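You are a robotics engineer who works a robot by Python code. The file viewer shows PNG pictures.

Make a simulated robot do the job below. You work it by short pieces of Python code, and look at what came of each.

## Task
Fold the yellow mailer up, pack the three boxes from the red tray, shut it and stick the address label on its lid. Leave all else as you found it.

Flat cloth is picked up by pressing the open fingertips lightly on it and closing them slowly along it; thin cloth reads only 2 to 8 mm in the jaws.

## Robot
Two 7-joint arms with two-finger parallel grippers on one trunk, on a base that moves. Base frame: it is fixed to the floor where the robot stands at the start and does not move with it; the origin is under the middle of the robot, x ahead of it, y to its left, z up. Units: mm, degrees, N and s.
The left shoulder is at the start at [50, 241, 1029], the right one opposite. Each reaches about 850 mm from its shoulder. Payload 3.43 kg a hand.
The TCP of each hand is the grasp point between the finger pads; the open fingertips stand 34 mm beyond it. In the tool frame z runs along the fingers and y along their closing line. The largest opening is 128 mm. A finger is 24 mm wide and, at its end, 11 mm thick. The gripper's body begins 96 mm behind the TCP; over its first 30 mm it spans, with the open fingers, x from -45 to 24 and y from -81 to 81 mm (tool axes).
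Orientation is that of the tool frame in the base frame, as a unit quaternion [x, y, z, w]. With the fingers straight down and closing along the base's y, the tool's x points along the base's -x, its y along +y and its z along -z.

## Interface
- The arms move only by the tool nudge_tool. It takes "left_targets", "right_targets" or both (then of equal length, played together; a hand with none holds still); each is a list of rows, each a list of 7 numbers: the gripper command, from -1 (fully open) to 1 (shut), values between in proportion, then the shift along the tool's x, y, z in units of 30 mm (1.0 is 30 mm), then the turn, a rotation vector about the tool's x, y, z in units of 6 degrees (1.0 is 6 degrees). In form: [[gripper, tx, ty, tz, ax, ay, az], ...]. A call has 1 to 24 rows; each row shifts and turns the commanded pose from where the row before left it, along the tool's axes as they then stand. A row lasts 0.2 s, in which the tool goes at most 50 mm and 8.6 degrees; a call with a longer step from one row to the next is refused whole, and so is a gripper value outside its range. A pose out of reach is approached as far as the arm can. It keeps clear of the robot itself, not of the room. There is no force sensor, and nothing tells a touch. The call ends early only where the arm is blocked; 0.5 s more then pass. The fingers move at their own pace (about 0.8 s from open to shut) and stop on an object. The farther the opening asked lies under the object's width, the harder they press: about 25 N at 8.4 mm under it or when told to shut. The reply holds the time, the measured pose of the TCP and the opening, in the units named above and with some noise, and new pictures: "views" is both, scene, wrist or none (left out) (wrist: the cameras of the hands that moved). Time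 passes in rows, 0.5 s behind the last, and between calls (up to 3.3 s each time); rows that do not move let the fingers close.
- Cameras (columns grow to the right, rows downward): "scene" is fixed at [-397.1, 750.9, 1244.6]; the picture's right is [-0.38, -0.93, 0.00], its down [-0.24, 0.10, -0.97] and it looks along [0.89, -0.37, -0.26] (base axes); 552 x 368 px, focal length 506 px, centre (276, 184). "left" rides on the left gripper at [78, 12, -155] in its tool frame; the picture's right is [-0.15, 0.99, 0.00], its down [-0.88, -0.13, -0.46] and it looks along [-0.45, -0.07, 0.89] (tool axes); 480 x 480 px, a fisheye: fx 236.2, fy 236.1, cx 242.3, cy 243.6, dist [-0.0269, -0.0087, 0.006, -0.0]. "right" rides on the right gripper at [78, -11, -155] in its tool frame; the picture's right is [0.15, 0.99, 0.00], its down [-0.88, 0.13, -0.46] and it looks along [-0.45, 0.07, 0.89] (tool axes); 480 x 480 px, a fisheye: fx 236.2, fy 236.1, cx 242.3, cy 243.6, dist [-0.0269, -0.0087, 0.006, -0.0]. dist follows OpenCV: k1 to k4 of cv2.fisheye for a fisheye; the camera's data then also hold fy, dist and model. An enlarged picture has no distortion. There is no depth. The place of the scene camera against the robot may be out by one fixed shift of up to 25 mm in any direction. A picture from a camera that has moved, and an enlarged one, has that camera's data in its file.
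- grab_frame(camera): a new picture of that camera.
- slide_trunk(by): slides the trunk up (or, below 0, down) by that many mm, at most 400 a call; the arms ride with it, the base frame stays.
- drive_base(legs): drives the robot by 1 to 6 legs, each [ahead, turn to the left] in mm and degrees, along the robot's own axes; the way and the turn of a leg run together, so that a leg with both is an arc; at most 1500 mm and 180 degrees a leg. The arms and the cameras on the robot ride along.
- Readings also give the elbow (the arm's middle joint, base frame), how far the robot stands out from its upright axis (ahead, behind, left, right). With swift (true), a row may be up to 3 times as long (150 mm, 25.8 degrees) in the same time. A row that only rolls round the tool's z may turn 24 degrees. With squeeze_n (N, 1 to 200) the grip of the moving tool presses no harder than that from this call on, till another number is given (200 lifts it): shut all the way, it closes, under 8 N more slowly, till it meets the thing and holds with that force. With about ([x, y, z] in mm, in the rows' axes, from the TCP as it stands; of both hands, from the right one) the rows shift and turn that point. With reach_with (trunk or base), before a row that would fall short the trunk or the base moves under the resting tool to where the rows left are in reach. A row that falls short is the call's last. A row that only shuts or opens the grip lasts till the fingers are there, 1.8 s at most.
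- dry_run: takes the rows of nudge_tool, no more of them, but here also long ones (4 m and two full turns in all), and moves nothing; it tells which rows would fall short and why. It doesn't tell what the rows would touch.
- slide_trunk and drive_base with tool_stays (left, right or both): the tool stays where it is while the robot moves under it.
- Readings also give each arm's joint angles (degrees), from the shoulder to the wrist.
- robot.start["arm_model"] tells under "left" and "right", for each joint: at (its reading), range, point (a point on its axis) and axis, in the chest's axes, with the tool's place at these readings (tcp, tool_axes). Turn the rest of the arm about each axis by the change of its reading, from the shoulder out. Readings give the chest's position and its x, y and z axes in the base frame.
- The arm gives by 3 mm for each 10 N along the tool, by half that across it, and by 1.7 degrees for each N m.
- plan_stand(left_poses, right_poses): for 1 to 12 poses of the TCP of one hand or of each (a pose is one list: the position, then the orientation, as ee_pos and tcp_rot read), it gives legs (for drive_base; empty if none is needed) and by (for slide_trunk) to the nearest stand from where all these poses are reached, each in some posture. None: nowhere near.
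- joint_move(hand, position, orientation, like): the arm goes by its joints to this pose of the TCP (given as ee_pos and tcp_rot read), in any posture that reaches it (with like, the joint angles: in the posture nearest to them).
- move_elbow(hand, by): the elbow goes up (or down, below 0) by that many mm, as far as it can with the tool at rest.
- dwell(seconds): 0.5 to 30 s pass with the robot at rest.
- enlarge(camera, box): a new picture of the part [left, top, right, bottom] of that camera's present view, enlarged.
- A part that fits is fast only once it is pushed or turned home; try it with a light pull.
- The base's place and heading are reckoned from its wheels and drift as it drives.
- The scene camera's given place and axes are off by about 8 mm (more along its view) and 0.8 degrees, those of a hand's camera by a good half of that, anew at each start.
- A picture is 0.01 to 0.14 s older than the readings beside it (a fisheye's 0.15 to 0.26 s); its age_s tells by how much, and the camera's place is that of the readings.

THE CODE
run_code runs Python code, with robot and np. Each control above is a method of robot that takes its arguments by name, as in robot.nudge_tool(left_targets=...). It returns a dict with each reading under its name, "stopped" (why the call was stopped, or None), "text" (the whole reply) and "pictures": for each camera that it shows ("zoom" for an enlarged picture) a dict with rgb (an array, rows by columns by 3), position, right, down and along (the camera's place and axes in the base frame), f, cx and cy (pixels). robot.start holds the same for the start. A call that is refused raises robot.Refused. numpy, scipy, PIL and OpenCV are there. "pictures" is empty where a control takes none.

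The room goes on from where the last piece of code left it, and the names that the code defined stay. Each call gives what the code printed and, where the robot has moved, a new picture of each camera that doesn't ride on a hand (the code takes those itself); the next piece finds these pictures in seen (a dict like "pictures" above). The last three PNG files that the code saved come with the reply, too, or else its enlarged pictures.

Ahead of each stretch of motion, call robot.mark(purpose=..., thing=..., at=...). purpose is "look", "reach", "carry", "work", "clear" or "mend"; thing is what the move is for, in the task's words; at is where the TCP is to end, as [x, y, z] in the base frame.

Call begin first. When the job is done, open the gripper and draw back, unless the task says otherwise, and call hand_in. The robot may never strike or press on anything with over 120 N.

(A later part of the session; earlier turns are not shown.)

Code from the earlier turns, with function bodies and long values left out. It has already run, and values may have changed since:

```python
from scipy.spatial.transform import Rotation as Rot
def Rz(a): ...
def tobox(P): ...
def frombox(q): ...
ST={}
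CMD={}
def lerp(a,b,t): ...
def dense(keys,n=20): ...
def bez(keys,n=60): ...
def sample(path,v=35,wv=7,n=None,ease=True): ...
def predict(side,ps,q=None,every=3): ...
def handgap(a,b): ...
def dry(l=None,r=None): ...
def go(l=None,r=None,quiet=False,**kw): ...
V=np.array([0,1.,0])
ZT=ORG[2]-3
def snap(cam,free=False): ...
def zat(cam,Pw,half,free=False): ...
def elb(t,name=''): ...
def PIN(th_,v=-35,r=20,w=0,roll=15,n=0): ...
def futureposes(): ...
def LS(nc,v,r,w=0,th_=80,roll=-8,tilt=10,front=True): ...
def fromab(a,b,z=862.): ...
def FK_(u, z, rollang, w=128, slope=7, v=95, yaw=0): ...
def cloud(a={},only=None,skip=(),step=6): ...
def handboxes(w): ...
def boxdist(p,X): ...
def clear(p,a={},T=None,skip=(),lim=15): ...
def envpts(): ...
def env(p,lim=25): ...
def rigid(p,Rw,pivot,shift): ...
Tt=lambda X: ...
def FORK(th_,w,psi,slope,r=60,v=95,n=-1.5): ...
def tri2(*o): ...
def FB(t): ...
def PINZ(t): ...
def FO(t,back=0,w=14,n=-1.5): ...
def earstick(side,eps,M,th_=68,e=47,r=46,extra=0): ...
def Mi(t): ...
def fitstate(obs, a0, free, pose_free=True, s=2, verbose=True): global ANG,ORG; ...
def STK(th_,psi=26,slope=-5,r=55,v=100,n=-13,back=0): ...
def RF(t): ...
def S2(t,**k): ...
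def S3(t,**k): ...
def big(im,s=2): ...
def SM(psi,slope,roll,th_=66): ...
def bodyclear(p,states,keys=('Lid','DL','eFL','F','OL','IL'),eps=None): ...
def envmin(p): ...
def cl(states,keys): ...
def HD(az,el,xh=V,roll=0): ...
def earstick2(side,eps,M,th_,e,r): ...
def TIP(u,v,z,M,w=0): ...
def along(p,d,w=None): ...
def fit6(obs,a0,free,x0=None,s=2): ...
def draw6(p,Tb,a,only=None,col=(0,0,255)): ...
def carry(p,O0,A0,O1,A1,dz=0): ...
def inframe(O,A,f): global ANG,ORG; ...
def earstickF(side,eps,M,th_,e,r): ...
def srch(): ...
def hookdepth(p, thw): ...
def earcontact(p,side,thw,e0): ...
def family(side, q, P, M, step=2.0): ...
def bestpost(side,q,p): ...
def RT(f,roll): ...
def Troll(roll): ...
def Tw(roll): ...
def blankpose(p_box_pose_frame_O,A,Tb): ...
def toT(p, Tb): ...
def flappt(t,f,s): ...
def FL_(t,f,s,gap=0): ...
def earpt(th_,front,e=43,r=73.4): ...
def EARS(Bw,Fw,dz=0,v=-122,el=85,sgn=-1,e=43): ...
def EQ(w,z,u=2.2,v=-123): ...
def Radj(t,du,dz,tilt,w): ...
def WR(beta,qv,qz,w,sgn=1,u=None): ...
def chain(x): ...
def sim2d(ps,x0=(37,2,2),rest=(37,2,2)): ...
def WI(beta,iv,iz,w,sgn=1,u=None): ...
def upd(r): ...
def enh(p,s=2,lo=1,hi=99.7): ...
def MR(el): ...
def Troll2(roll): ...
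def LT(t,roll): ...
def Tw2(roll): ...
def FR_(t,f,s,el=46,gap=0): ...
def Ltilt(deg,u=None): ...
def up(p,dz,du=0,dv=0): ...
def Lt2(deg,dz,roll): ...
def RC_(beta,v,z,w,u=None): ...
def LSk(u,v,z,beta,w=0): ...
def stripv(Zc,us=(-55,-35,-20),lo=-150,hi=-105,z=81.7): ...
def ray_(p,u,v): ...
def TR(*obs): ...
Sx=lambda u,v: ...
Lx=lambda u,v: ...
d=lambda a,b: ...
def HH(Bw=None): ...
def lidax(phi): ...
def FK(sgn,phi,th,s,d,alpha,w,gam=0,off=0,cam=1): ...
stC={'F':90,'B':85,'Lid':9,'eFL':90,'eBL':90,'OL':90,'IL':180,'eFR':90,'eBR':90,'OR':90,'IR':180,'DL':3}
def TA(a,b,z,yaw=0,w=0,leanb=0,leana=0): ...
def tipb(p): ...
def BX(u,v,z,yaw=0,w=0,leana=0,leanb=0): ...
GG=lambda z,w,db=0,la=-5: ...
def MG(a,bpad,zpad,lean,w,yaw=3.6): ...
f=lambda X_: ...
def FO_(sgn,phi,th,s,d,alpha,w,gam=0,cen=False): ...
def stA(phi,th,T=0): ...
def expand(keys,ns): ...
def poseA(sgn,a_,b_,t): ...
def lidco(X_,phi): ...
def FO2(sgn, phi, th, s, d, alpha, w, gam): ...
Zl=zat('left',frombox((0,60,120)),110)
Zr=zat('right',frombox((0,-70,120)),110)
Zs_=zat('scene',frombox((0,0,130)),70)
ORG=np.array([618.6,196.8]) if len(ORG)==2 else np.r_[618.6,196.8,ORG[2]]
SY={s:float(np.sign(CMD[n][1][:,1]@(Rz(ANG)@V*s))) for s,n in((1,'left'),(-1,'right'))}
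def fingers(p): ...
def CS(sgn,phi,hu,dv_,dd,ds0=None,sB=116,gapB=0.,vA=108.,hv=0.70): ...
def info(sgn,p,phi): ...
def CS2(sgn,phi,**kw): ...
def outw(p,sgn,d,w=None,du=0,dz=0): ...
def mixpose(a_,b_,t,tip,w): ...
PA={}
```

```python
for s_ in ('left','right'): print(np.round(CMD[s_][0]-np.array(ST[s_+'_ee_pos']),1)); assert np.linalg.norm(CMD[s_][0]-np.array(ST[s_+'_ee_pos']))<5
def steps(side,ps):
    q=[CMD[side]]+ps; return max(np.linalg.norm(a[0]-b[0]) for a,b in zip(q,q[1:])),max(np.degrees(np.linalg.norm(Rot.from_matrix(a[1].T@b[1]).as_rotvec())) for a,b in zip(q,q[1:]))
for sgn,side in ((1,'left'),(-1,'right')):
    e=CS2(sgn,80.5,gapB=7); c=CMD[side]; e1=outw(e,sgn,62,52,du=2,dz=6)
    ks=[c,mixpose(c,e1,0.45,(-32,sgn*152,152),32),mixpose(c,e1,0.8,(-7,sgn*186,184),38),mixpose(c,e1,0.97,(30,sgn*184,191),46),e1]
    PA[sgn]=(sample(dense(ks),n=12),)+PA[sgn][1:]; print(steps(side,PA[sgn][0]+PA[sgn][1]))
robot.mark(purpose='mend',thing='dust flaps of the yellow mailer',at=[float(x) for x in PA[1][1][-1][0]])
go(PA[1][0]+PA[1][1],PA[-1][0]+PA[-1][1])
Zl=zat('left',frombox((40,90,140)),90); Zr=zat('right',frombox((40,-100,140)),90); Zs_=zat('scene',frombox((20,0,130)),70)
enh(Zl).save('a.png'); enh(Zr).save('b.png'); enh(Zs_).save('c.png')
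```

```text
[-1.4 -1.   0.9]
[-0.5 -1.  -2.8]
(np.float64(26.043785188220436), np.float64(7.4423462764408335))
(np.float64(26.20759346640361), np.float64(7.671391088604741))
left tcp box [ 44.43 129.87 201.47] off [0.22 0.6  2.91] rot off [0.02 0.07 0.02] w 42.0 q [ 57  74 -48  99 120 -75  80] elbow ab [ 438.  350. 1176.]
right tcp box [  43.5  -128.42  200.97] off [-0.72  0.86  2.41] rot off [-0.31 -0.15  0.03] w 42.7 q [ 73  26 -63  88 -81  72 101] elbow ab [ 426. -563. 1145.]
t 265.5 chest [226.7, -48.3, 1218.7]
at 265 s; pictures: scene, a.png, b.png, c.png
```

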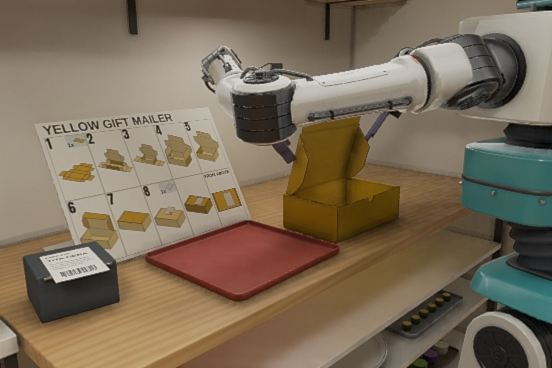

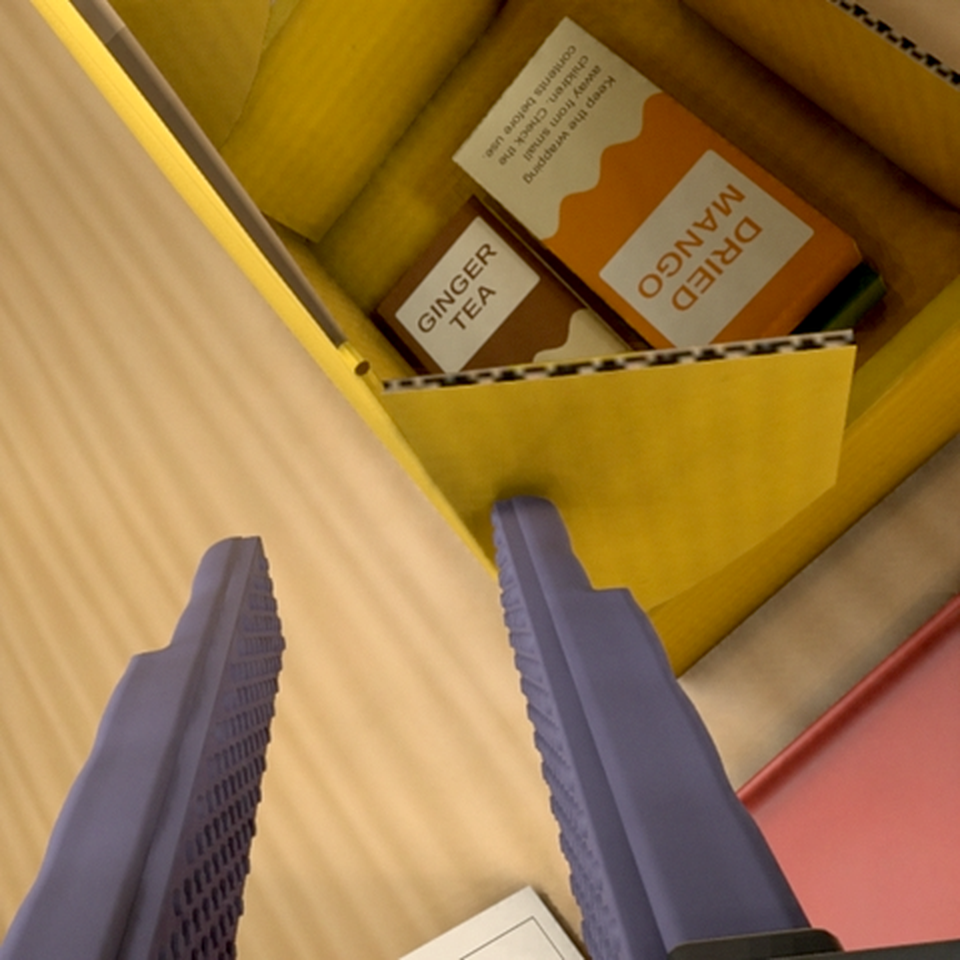

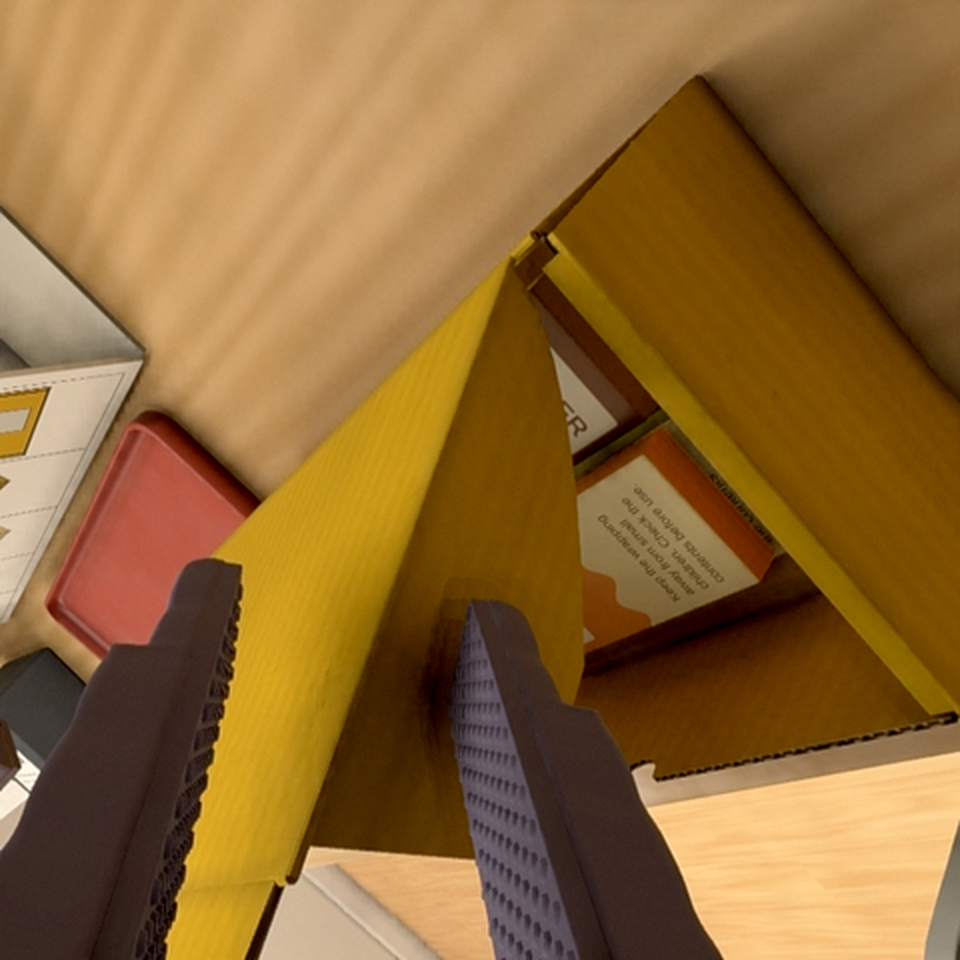

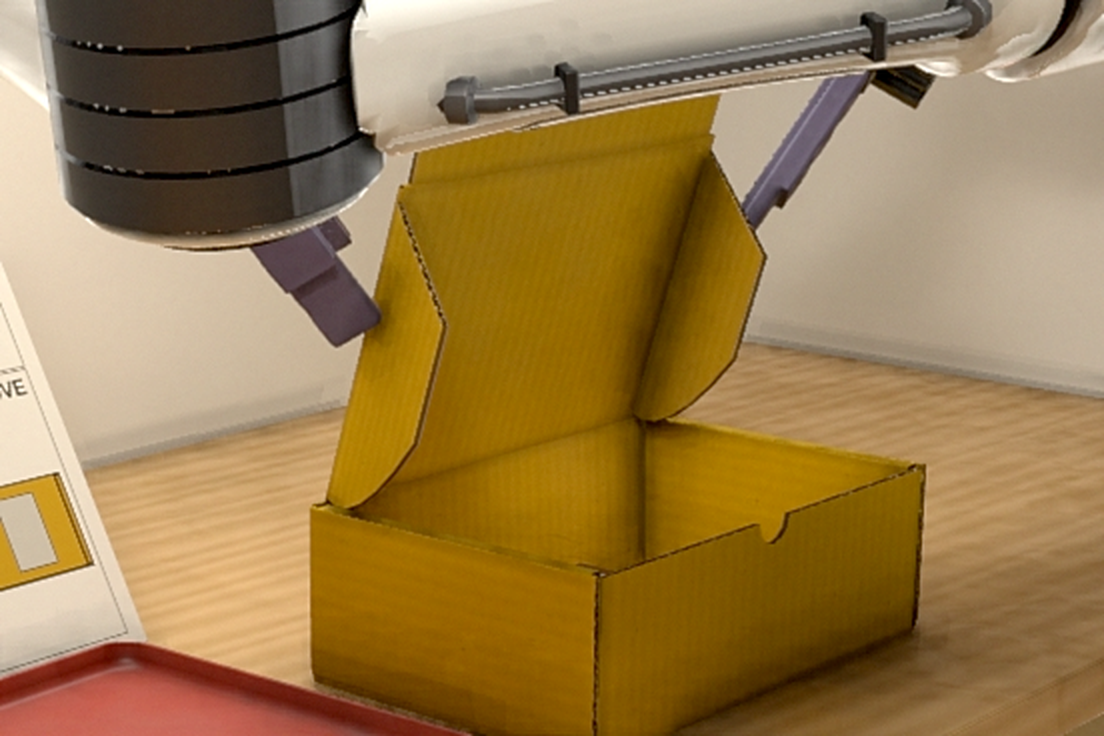

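```python
oS=[('Lid',1,Zs_,714,135),('Lid',2,Zs_,401,187),('DR',5,Zs_,766,258),('DR',4,Zs_,734,359),('DL',5,Zs_,446,326),('DL',4,Zs_,417,443),('F',2,Zs_,601,575),('F',1,Zs_,922,467),('F',0,Zs_,913,624),('base',2,Zs_,316,679)]
oL=[('DL',5,Zl,854,338),('DL',4,Zl,836,483),('Lid',2,Zl,362,369)]
oR=[('Lid',1,Zr,292,880),('F',1,Zr,955,715),('B',1,Zr,537,233),('DR',4,Zr,583,672)]
Tb,stb,xb=fit6(oS+oL+oR,stA(72,80),['B','Lid','DL','DR']); print(np.round(tobox(np.r_[xb[:2],ZT+xb[2]]),1),'phi',180-stb['B']-stb['Lid'])
def flapco(sgn,p):
    F_=fingers(p); A_f=F_[SY[sgn]]; B_f=F_[-SY[sgn]]; phi=180-stb['B']-stb['Lid']
    return info(sgn,p,phi)
print(inframe(np.r_[xb[:2],ORG[2:]] if len(ORG)>2 else xb[:2],xb[3],lambda:(flapco(1,CMD['left']),flapco(-1,CMD['right']))))
```

```text
x [605.9 183.3   1.3  24.6   0.   -0.1] ab [626. -93.   0.] {'F': 90, 'B': 86.6, 'Lid': 20.6, 'eFL': 90, 'eBL': 90, 'OL': 90, 'IL': 180, 'eFR': 90, 'eBR': 90, 'OR': 90, 'IR': 180, 'DL': 63.3, 'DR': 114.2, 'T': 0} 
 res [-0.5 -0.3  0.1  0.5  0.4 -1.9  0.3 -0.4 -1.1  0.3 -1.5  0.4  0.3  0.3 -1.2 -1.2 -0.9  2.   0.2 -1.1  0.3 -0.8 -0.5 -1.5  0.7  0.   1.4 -1.1  0.2  1.9  0.7
  0.3 -0.6 -1.6]
[-16.7  -8.2   1.3] phi 72.80000000000001
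(('A', [96.4, 3.4, 113.1], 'Bin', [108.3, -39.5, 90.3], 'Bc', [106.0, -32.1, 93.9], 'w', 41.6, 'Azmin', 156), ('A', [100.8, 17.8, -102.3], 'Bin', [111.9, -27.8, -85.0], 'Bc', [109.8, -20.0, -87.6], 'w', 41.6, 'Azmin', 156))
at 265 s; pictures: none, as the robot has not moved
```

```python
ORG=np.array([605.9,183.3]) if len(ORG)==2 else np.r_[605.9,183.3,ORG[2]]; ANG=24.6; BW=87.
def CE(sgn,phi,th,r=57,sA=97,dd=56,dv_=17,gap=0.,hu=None,hv=0.70):
    # the A fingertip's nearest corner on the flap's outer face at (sA, r)
    hu=np.interp(phi,[42,55,70,80],[-0.25,-0.17,-0.08,-0.03]) if hu is None else hu
    p=CS(sgn,phi,hu,dv_,dd,hv=hv); A_f=fingers(p)[SY[sgn]]
    es,n=lidax(phi); t=np.radians(th); ed=sgn*V*np.cos(t)+n*np.sin(t); eo=sgn*V*np.sin(t)-n*np.cos(t)
    dist=A_f@eo; wt=np.exp(-(dist-dist.min())/1.0); a=(wt@A_f)/wt.sum(); a=a+eo*(dist.min()-a@eo)
    tg=HH()+sA*es+110*sgn*V+r*ed+(1.5+gap)*eo
    return (p[0]+Rz(ANG)@(tg-a),p[1],p[2])
PB={}
for sgn,side in ((1,'left'),(-1,'right')):
    c=CMD[side]; e=CE(sgn,79,52,r=60,gap=7)
    mid=outw(lerp(c,e,0.25),sgn,20 if sgn>0 else 16); mid2=outw(lerp(c,e,0.65),sgn,12)
    PB[sgn]=[outw(c,sgn,8),mid,mid2,e]
    for p in PB[sgn]: print(info(sgn,p,79))
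    print(steps(side,PB[sgn])); predict(side,PB[sgn],every=100)
    print('final',info(sgn,CE(sgn,78,97,r=55),78))
```

```text
('A', [95.6, 14.5, 121.1], 'Bin', [112.1, -26.9, 98.3], 'Bc', [109.0, -19.8, 101.9], 'w', 41.6, 'Azmin', 156)
('A', [95.8, 19.3, 142.8], 'Bin', [111.4, -27.7, 120.2], 'Bc', [111.4, -27.7, 120.2], 'w', 46.0, 'Azmin', 155)
('A', [96.5, 27.1, 149.9], 'Bin', [109.8, -29.1, 128.6], 'Bc', [109.8, -29.1, 128.6], 'w', 53.0, 'Azmin', 153)
('A', [97.4, 33.8, 150.7], 'Bin', [107.8, -30.3, 131.6], 'Bc', [107.8, -30.3, 131.6], 'w', 59.2, 'Azmin', 153)
(np.float64(22.15051235745426), np.float64(6.323478559994297))
left 0 [ 56  75 -48  98 121 -75  79] err 0 elbow ab [ 435.  353. 1177.] wrist [ 696.  213. 1225.]
left 3 [ 54  81 -49  99 125 -74  89] err 0 elbow ab [ 409.  368. 1193.] wrist [ 681.  244. 1223.]
final ('A', [97.0, 54.6, 104.8], 'Bin', [106.8, -9.5, 85.7], 'Bc', [105.2, -1.4, 87.8], 'w', 59.1, 'Azmin', 147)
('A', [98.5, 29.3, -110.4], 'Bin', [114.4, -14.9, -93.0], 'Bc', [111.4, -7.4, -95.7], 'w', 41.6, 'Azmin', 156)
('A', [97.9, 30.4, -130.6], 'Bin', [113.1, -18.7, -112.5], 'Bc', [113.1, -18.7, -112.5], 'w', 46.0, 'Azmin', 155)
('A', [97.4, 32.2, -145.9], 'Bin', [110.5, -24.9, -127.1], 'Bc', [110.5, -24.9, -127.1], 'w', 53.0, 'Azmin', 153)
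('A', [97.4, 33.8, -150.7], 'Bin', [107.8, -30.3, -131.6], 'Bc', [107.8, -30.3, -131.6], 'w', 59.2, 'Azmin', 153)
(np.float64(19.991017165702065), np.float64(4.4148956119484595))
right 0 [ 72  27 -63  88 -80  72  99] err 0 elbow ab [ 421. -568. 1140.] wrist [ 648. -390. 1225.]
right 3 [ 73  28 -62  80 -74  79 100] err 0 elbow ab [ 419. -572. 1145.] wrist [ 673. -432. 1223.]
final ('A', [97.0, 54.6, -104.8], 'Bin', [106.8, -9.5, -85.7], 'Bc', [105.2, -1.4, -87.8], 'w', 59.1, 'Azmin', 147)
at 265 s; pictures: none, as the robot has not moved
```

```python
robot.mark(purpose='mend',thing='dust flaps of the yellow mailer',at=[float(x) for x in PB[1][-1][0]])
go(PB[1],PB[-1])
Zl=zat('left',frombox((40,100,140)),90); Zr=zat('right',frombox((40,-110,140)),90); Zs_=zat('scene',frombox((20,0,130)),70)
enh(Zl).save('a.png'); enh(Zr).save('b.png'); enh(Zs_).save('c.png')
```

```text
left tcp box [ 58.3  172.27 196.47] off [-0.64 -0.41  1.03] rot off [-0.06 -0.06  0.29] w 59.2 q [ 54  81 -48  99 125 -74  89] elbow ab [ 408.  367. 1195.]
right tcp box [  58.65 -170.49  197.17] off [-0.29  2.19  1.73] rot off [ 0.11 -0.17 -0.01] w 59.3 q [ 73  28 -62  80 -74  79 100] elbow ab [ 421. -571. 1143.]
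t 266.8 chest [227.1, -48.3, 1218.7]
at 267 s; pictures: scene, a.png, b.png, c.png
```

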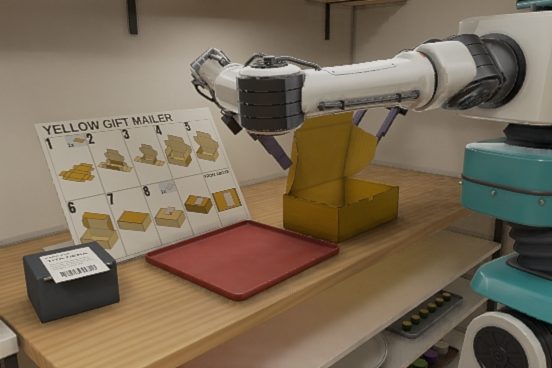

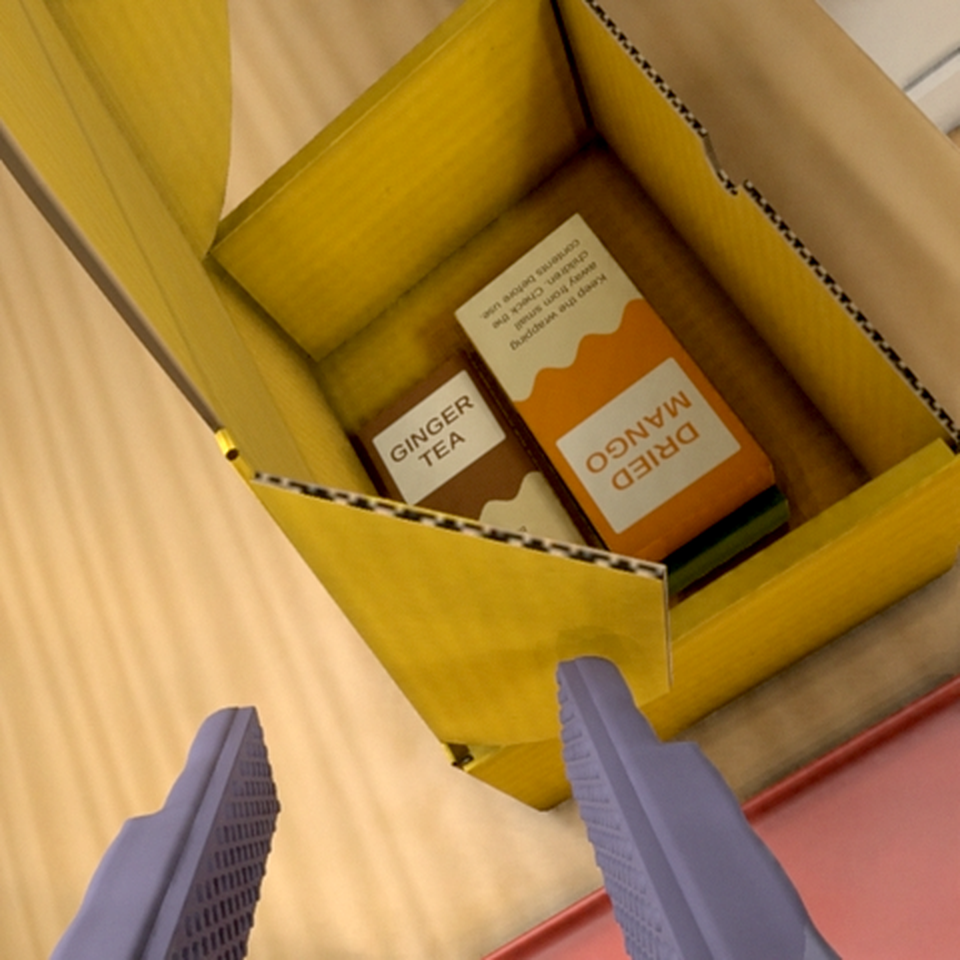

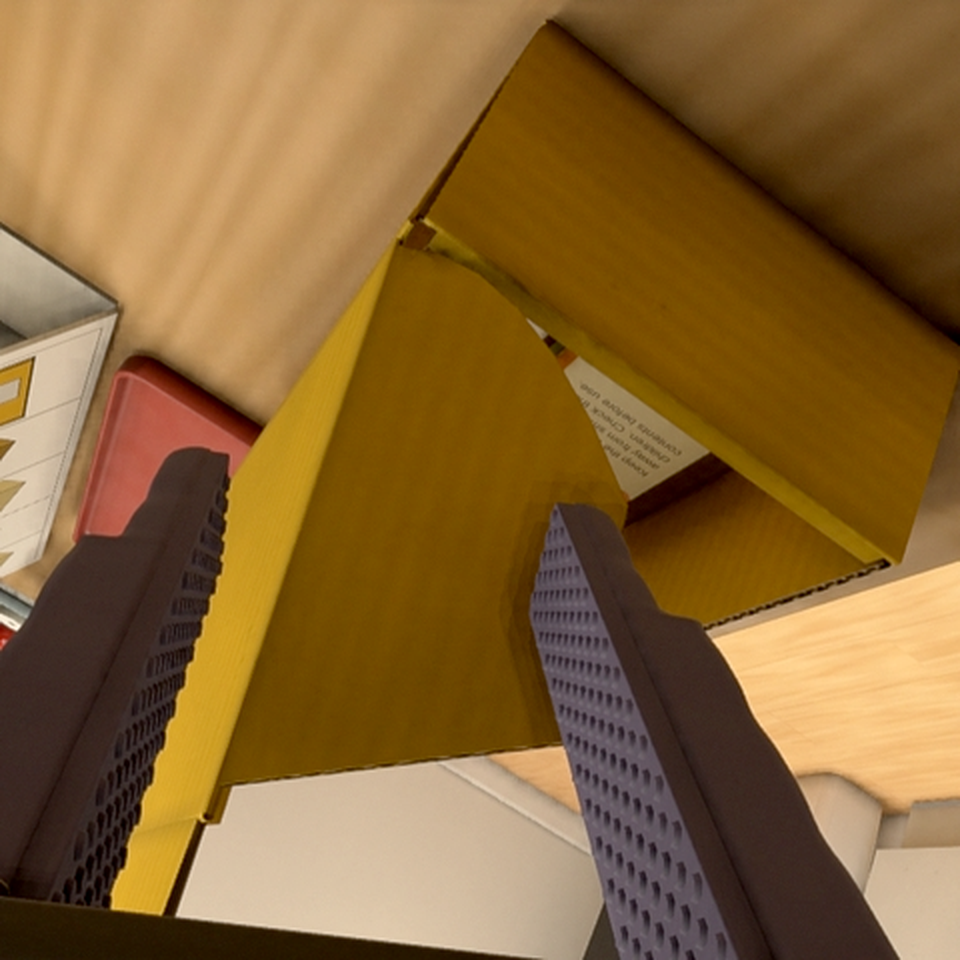

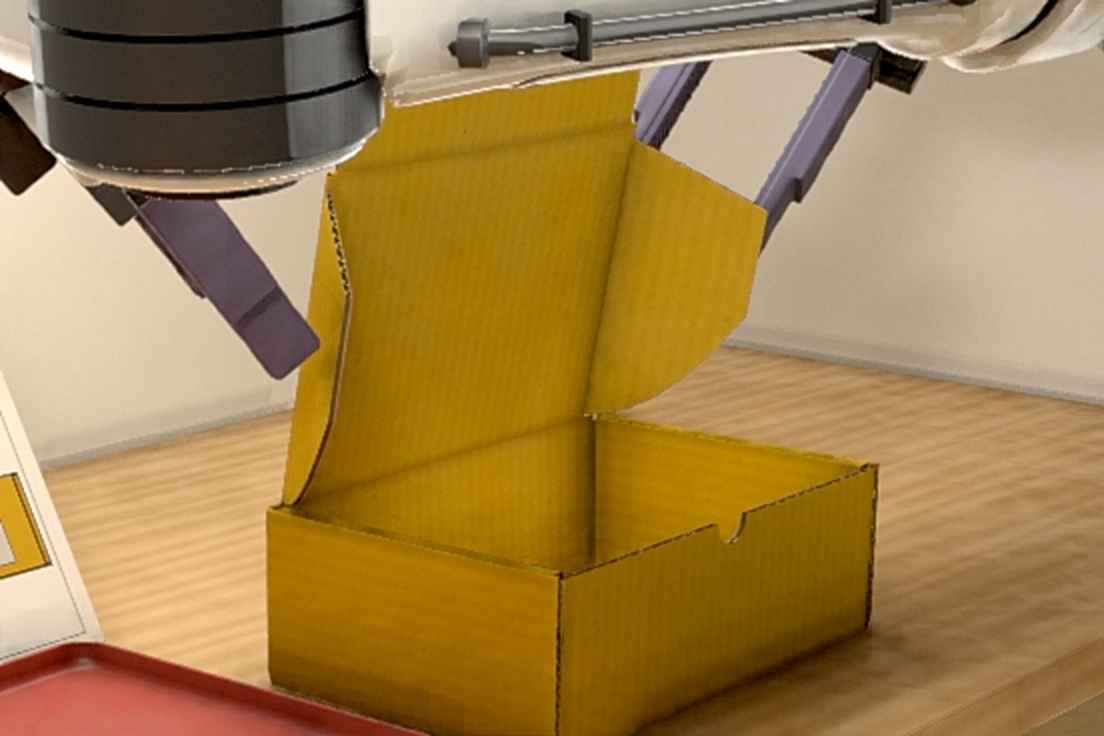

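```python
import inspect
Zs_=zat('scene',frombox((40,0,150)),62); Zl=snap('left'); Zr=snap('right')
enh(Zs_,2).save('a.png'); enh(Zl,2).save('b.png'); enh(Zr,2).save('c.png')
print(stb,stC)
```

```text
{'F': 90, 'B': 86.6, 'Lid': 20.6, 'eFL': 90, 'eBL': 90, 'OL': 90, 'IL': 180, 'eFR': 90, 'eBR': 90, 'OR': 90, 'IR': 180, 'DL': 63.3, 'DR': 114.2, 'T': 0} {'F': 90, 'B': 85, 'Lid': 9, 'eFL': 90, 'eBL': 90, 'OL': 90, 'IL': 180, 'eFR': 90, 'eBR': 90, 'OR': 90, 'IR': 180, 'DL': 3}
at 267 s; pictures: a.png, b.png, c.png
```

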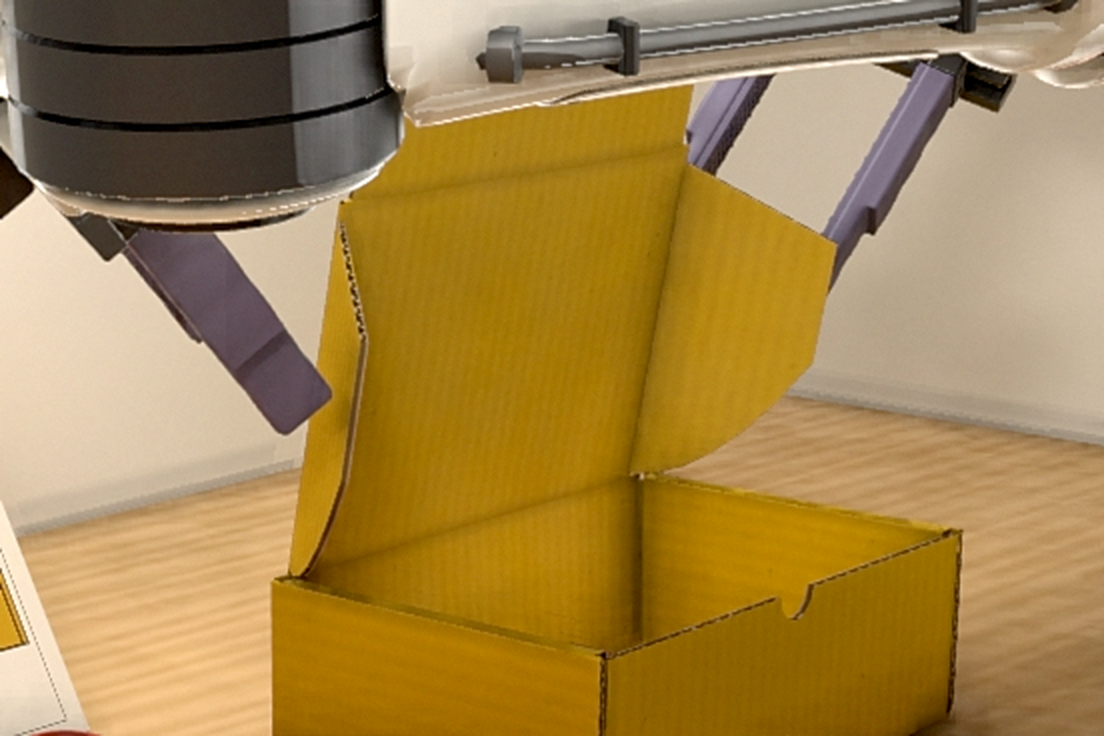

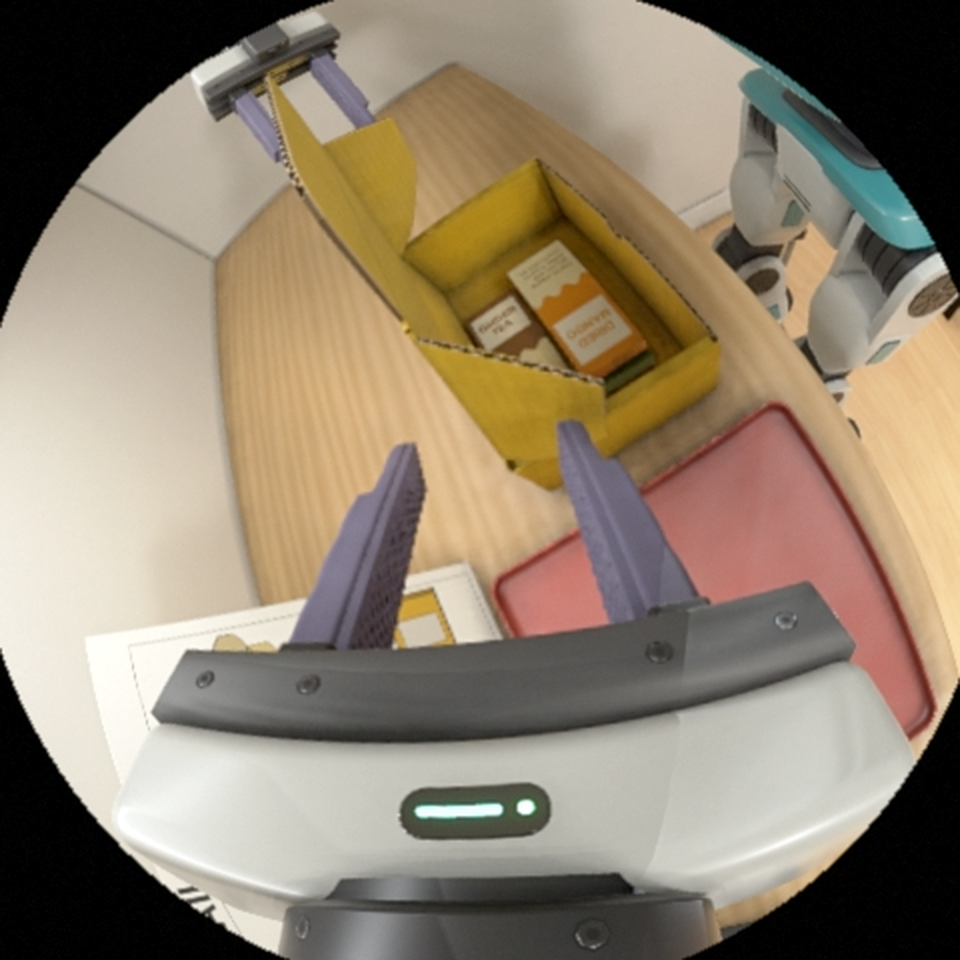

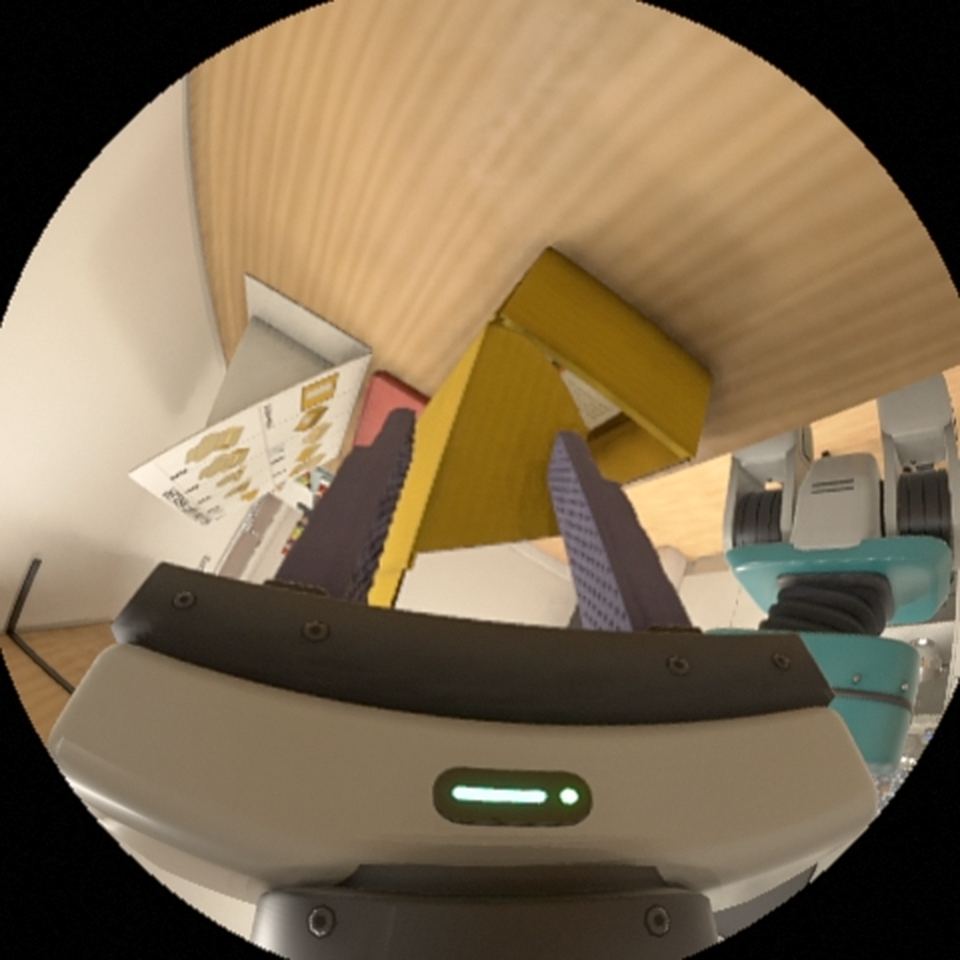

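```python
oS=[('Lid',1,Zs_,687,143),('Lid',2,Zs_,340,203),('DR',5,Zs_,836,244),('DR',4,Zs_,813,364),('DL',5,Zs_,365,338),('F',2,Zs_,604,657),('F',1,Zs_,955,532),('F',0,Zs_,948,712),('Lid',0,Zs_,634,473)]
oL=[('Lid',2,Zl,405,328),('DL',6,Zl,418,340),('DL',5,Zl,604,381),('DL',4,Zl,604,420),('DR',5,Zl,393,120),('DR',4,Zl,415,160),('F',1,Zl,545,165),('F',2,Zl,712,335)]
oR=[('DR',6,Zr,415,553),('Lid',0,Zr,492,322),('base',1,Zr,550,247),('base',0,Zr,711,373)]
a0=stA(79,55); a0['DL']=50;a0['DR']=59
Tb,stb,xb=fit6(oS+oL+oR,a0,['B','Lid','DL','DR'])
print('phi',180-stb['B']-stb['Lid'])
big(draw6(Zs_,Tb,stb),2).save('a.png');big(draw6(Zl,Tb,stb),2).save('b.png');big(draw6(Zr,Tb,stb),2).save('c.png')
for sgn,side in((1,'left'),(-1,'right')): print(info(sgn,CMD[side],79))
```

```text
x [606.9 185.1   0.8  25.7  -0.5   0.2] ab [628. -92.   0.] {'F': 90, 'B': 86.4, 'Lid': 13.6, 'eFL': 90, 'eBL': 90, 'OL': 90, 'IL': 180, 'eFR': 90, 'eBR': 90, 'OR': 90, 'IR': 180, 'DL': 53.4, 'DR': 55.7, 'T': 0} 
 res [-0.3  0.8  0.5 -0.6  0.1 -1.7 -0.5 -2.4  1.4  0.3  0.8  0.3 -0.4  0.1 -2.1  2.  -4.   0.9  0.9  0.2 -1.4 -0.6 -1.3 -0.8  0.4  5.5  0.  -4.1  1.   0.1 -4.2
 -3.5  1.5  4.4  1.  -0.7  0.6 -1.3  0.3 -0.4  0.9  1.5]
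phi 80.0
('A', [97.4, 33.8, 150.7], 'Bin', [107.8, -30.3, 131.6], 'Bc', [107.8, -30.3, 131.6], 'w', 59.2, 'Azmin', 153)
('A', [97.4, 33.8, -150.7], 'Bin', [107.8, -30.3, -131.6], 'Bc', [107.8, -30.3, -131.6], 'w', 59.2, 'Azmin', 153)
at 267 s; pictures: a.png, b.png, c.png
```

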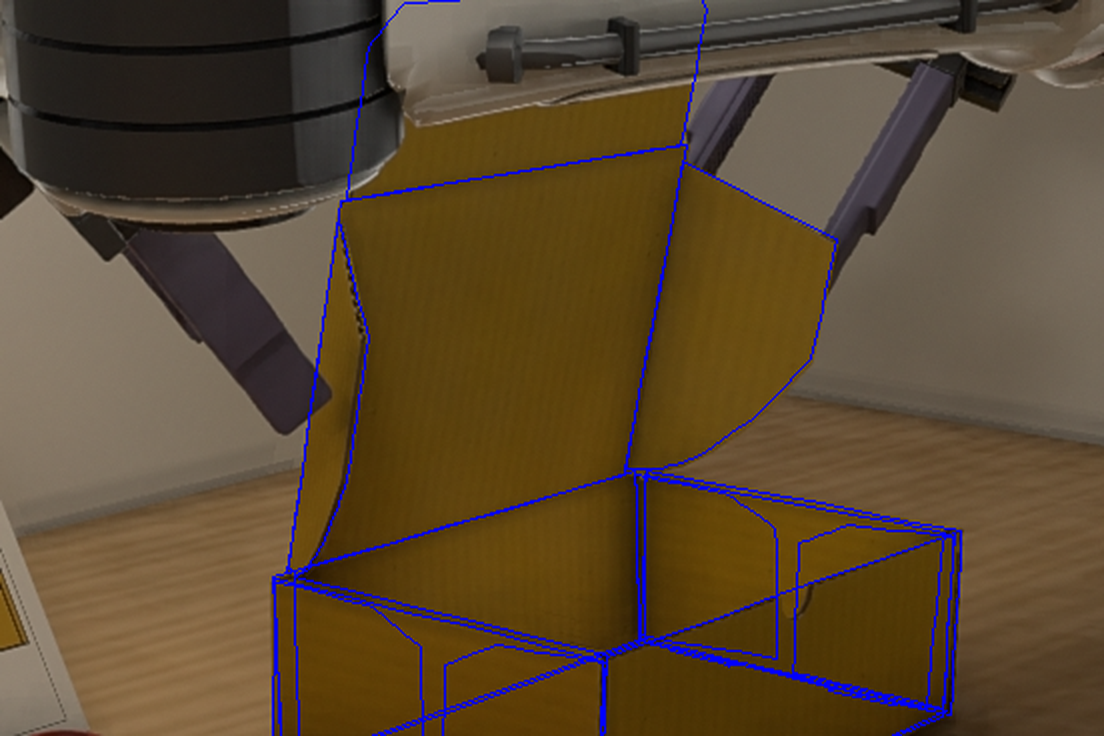

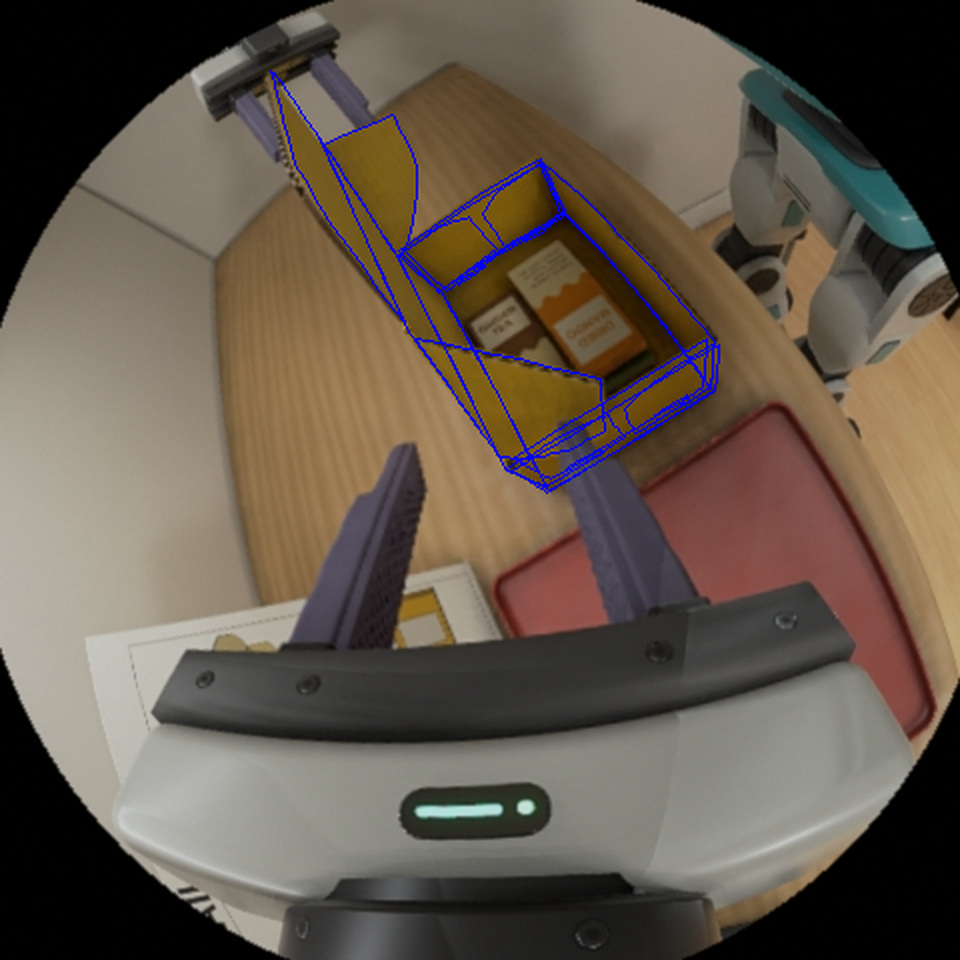

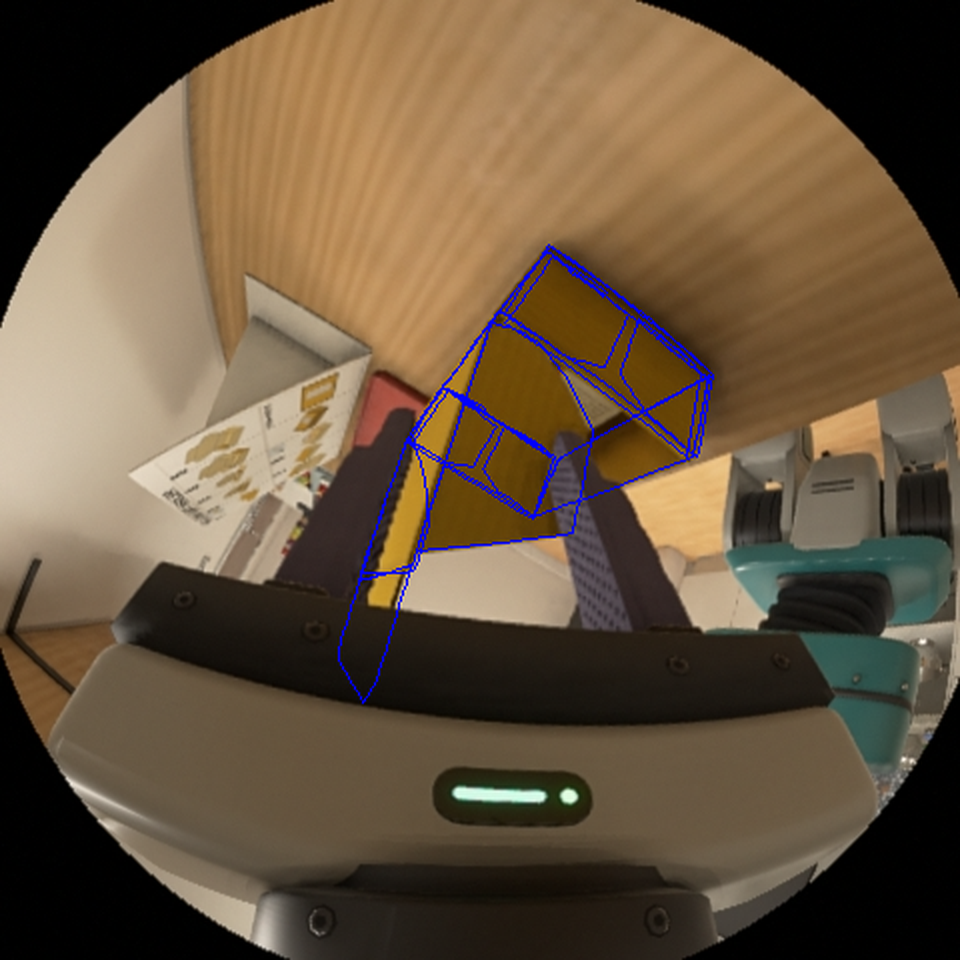

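```python
ORG=np.array([606.5,184.4,ORG[2]]); ANG=25.2
for th_,r_ in ((52,60),(60,60),(70,59),(80,58),(90,56),(97,55)):
    p=CE(1,79,th_,r=r_); print(th_,info(1,p,79.5),tipb(p))
for ph in (78,70,62,55,48,42):
    p=CE(1,ph,96,r=55); print(ph,info(1,p,ph),tipb(p), np.round(-p[1][:,2]@Rz(ANG),2), clear(p,stA(ph,96),lim=8))
```

```text
52 ('A', [97.1, 39.0, 145.1], 'Bin', [108.1, -25.0, 126.1], 'Bc', [108.1, -25.0, 126.1], 'w', 59.2, 'Azmin', 152) [ 55.9 143.4 170.4]
60 ('A', [97.1, 44.8, 138.9], 'Bin', [108.1, -19.2, 119.8], 'Bc', [108.1, -19.2, 119.8], 'w', 59.2, 'Azmin', 151) [ 50.2 137.1 169.3]
70 ('A', [96.9, 51.1, 130.0], 'Bin', [107.9, -12.9, 110.9], 'Bc', [107.9, -12.9, 110.9], 'w', 59.2, 'Azmin', 150) [ 44.  128.2 168. ]
80 ('A', [96.7, 55.9, 121.2], 'Bin', [107.6, -8.1, 102.1], 'Bc', [105.9, -0.1, 104.2], 'w', 59.2, 'Azmin', 148) [ 39.4 119.4 166.9]
90 ('A', [96.6, 56.3, 111.5], 'Bin', [107.5, -7.7, 92.4], 'Bc', [105.8, 0.4, 94.5], 'w', 59.2, 'Azmin', 148) [ 38.9 109.7 166.7]
97 ('A', [96.5, 55.4, 104.8], 'Bin', [107.5, -8.6, 85.7], 'Bc', [105.8, -0.5, 87.8], 'w', 59.2, 'Azmin', 148) [ 39.8 103.  166.8]
78 ('A', [97.0, 54.6, 105.8], 'Bin', [106.8, -9.5, 86.7], 'Bc', [105.2, -1.4, 88.8], 'w', 59.1, 'Azmin', 147) [ 38.2 104.  165.7] [-0.04  0.7   0.71] ['Lid/f- 2', 'DL/f+ 2']
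70 ('A', [97.0, 54.6, 105.8], 'Bin', [101.5, -9.6, 86.7], 'Bc', [100.6, -1.4, 88.8], 'w', 58.6, 'Azmin', 136) [ 26.9 104.  156.4] [-0.08  0.7   0.71] ['Lid/f- 1', 'DL/f+ 2']
62 ('A', [97.0, 54.6, 105.8], 'Bin', [96.9, -9.6, 86.6], 'Bc', [96.6, -1.4, 88.8], 'w', 58.5, 'Azmin', 124) [ 17.2 104.  146. ] [-0.13  0.7   0.7 ] ['Lid/f- 1', 'DL/f+ 2']
55 ('A', [97.0, 54.6, 105.8], 'Bin', [92.9, -9.6, 86.7], 'Bc', [93.1, -1.4, 88.8], 'w', 58.7, 'Azmin', 112) [ 10.2 104.  135.9] [-0.17  0.7   0.69] ['Lid/f- 2', 'DL/f+ 2']
48 ('A', [97.0, 54.6, 105.8], 'Bin', [88.9, -9.6, 86.7], 'Bc', [89.6, -1.4, 88.8], 'w', 59.0, 'Azmin', 100) [  4.7 104.  125.2] [-0.21  0.7   0.68] ['Lid/f- 1', 'DL/f+ 1']
42 ('A', [96.9, 54.6, 105.8], 'Bin', [85.4, -9.5, 86.7], 'Bc', [86.6, -1.4, 88.8], 'w', 59.4, 'Azmin', 89) [  1.2 104.  115.7] [-0.25  0.7   0.67] ['Lid/f- 2', 'DL/f+ 1', 'OL/f+ 7']
at 267 s; pictures: none, as the robot has not moved
```

```python
seq=[(80,53,60,3),(80,58,60,0),(80,65,59,0),(80,72,58,0),(79.5,79,57,0),(79,86,56,0),(78.5,92,55,0),(78,96,55,0)]
PB={s:[CE(g,ph,t_,r=r_,gap=gp) for ph,t_,r_,gp in seq] for g,s in((1,'left'),(-1,'right'))}
print(steps('left',PB['left']),steps('right',PB['right']),min(handgap(a_,b_) for a_,b_ in zip(PB['left'],PB['right'])))
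robot.mark(purpose='work',thing='dust flaps of the mailer lid',at=[float(x) for x in PB['left'][-1][0]])
go(PB['left'],PB['right'])
Zs_=zat('scene',frombox((40,0,150)),62); Zl=snap('left'); Zr=snap('right')
enh(Zs_,2).save('a.png'); enh(Zl,2).save('b.png'); enh(Zr,2).save('c.png')
```

```text
(np.float64(8.290140445531602), np.float64(0.7585046699215067)) (np.float64(8.290140445531634), np.float64(0.7153433762349699)) 168.932698705342
left tcp box [ 37.78 126.78 189.67] off [ 0.89 -0.99 -0.32] rot off [ 0.02 -0.03 -0.03] w 59.3 q [ 52  82 -49 109 121 -67  97] elbow ab [ 406.  370. 1193.]
right tcp box [  36.92 -126.57  192.87] off [0.04 1.21 2.88] rot off [-0.07  0.36 -0.04] w 59.4 q [ 72  25 -64  86 -77  74 107] elbow ab [ 424. -564. 1140.]
t 268.8 chest [227.1, -48.3, 1218.7]
at 269 s; pictures: scene, a.png, b.png, c.png
```

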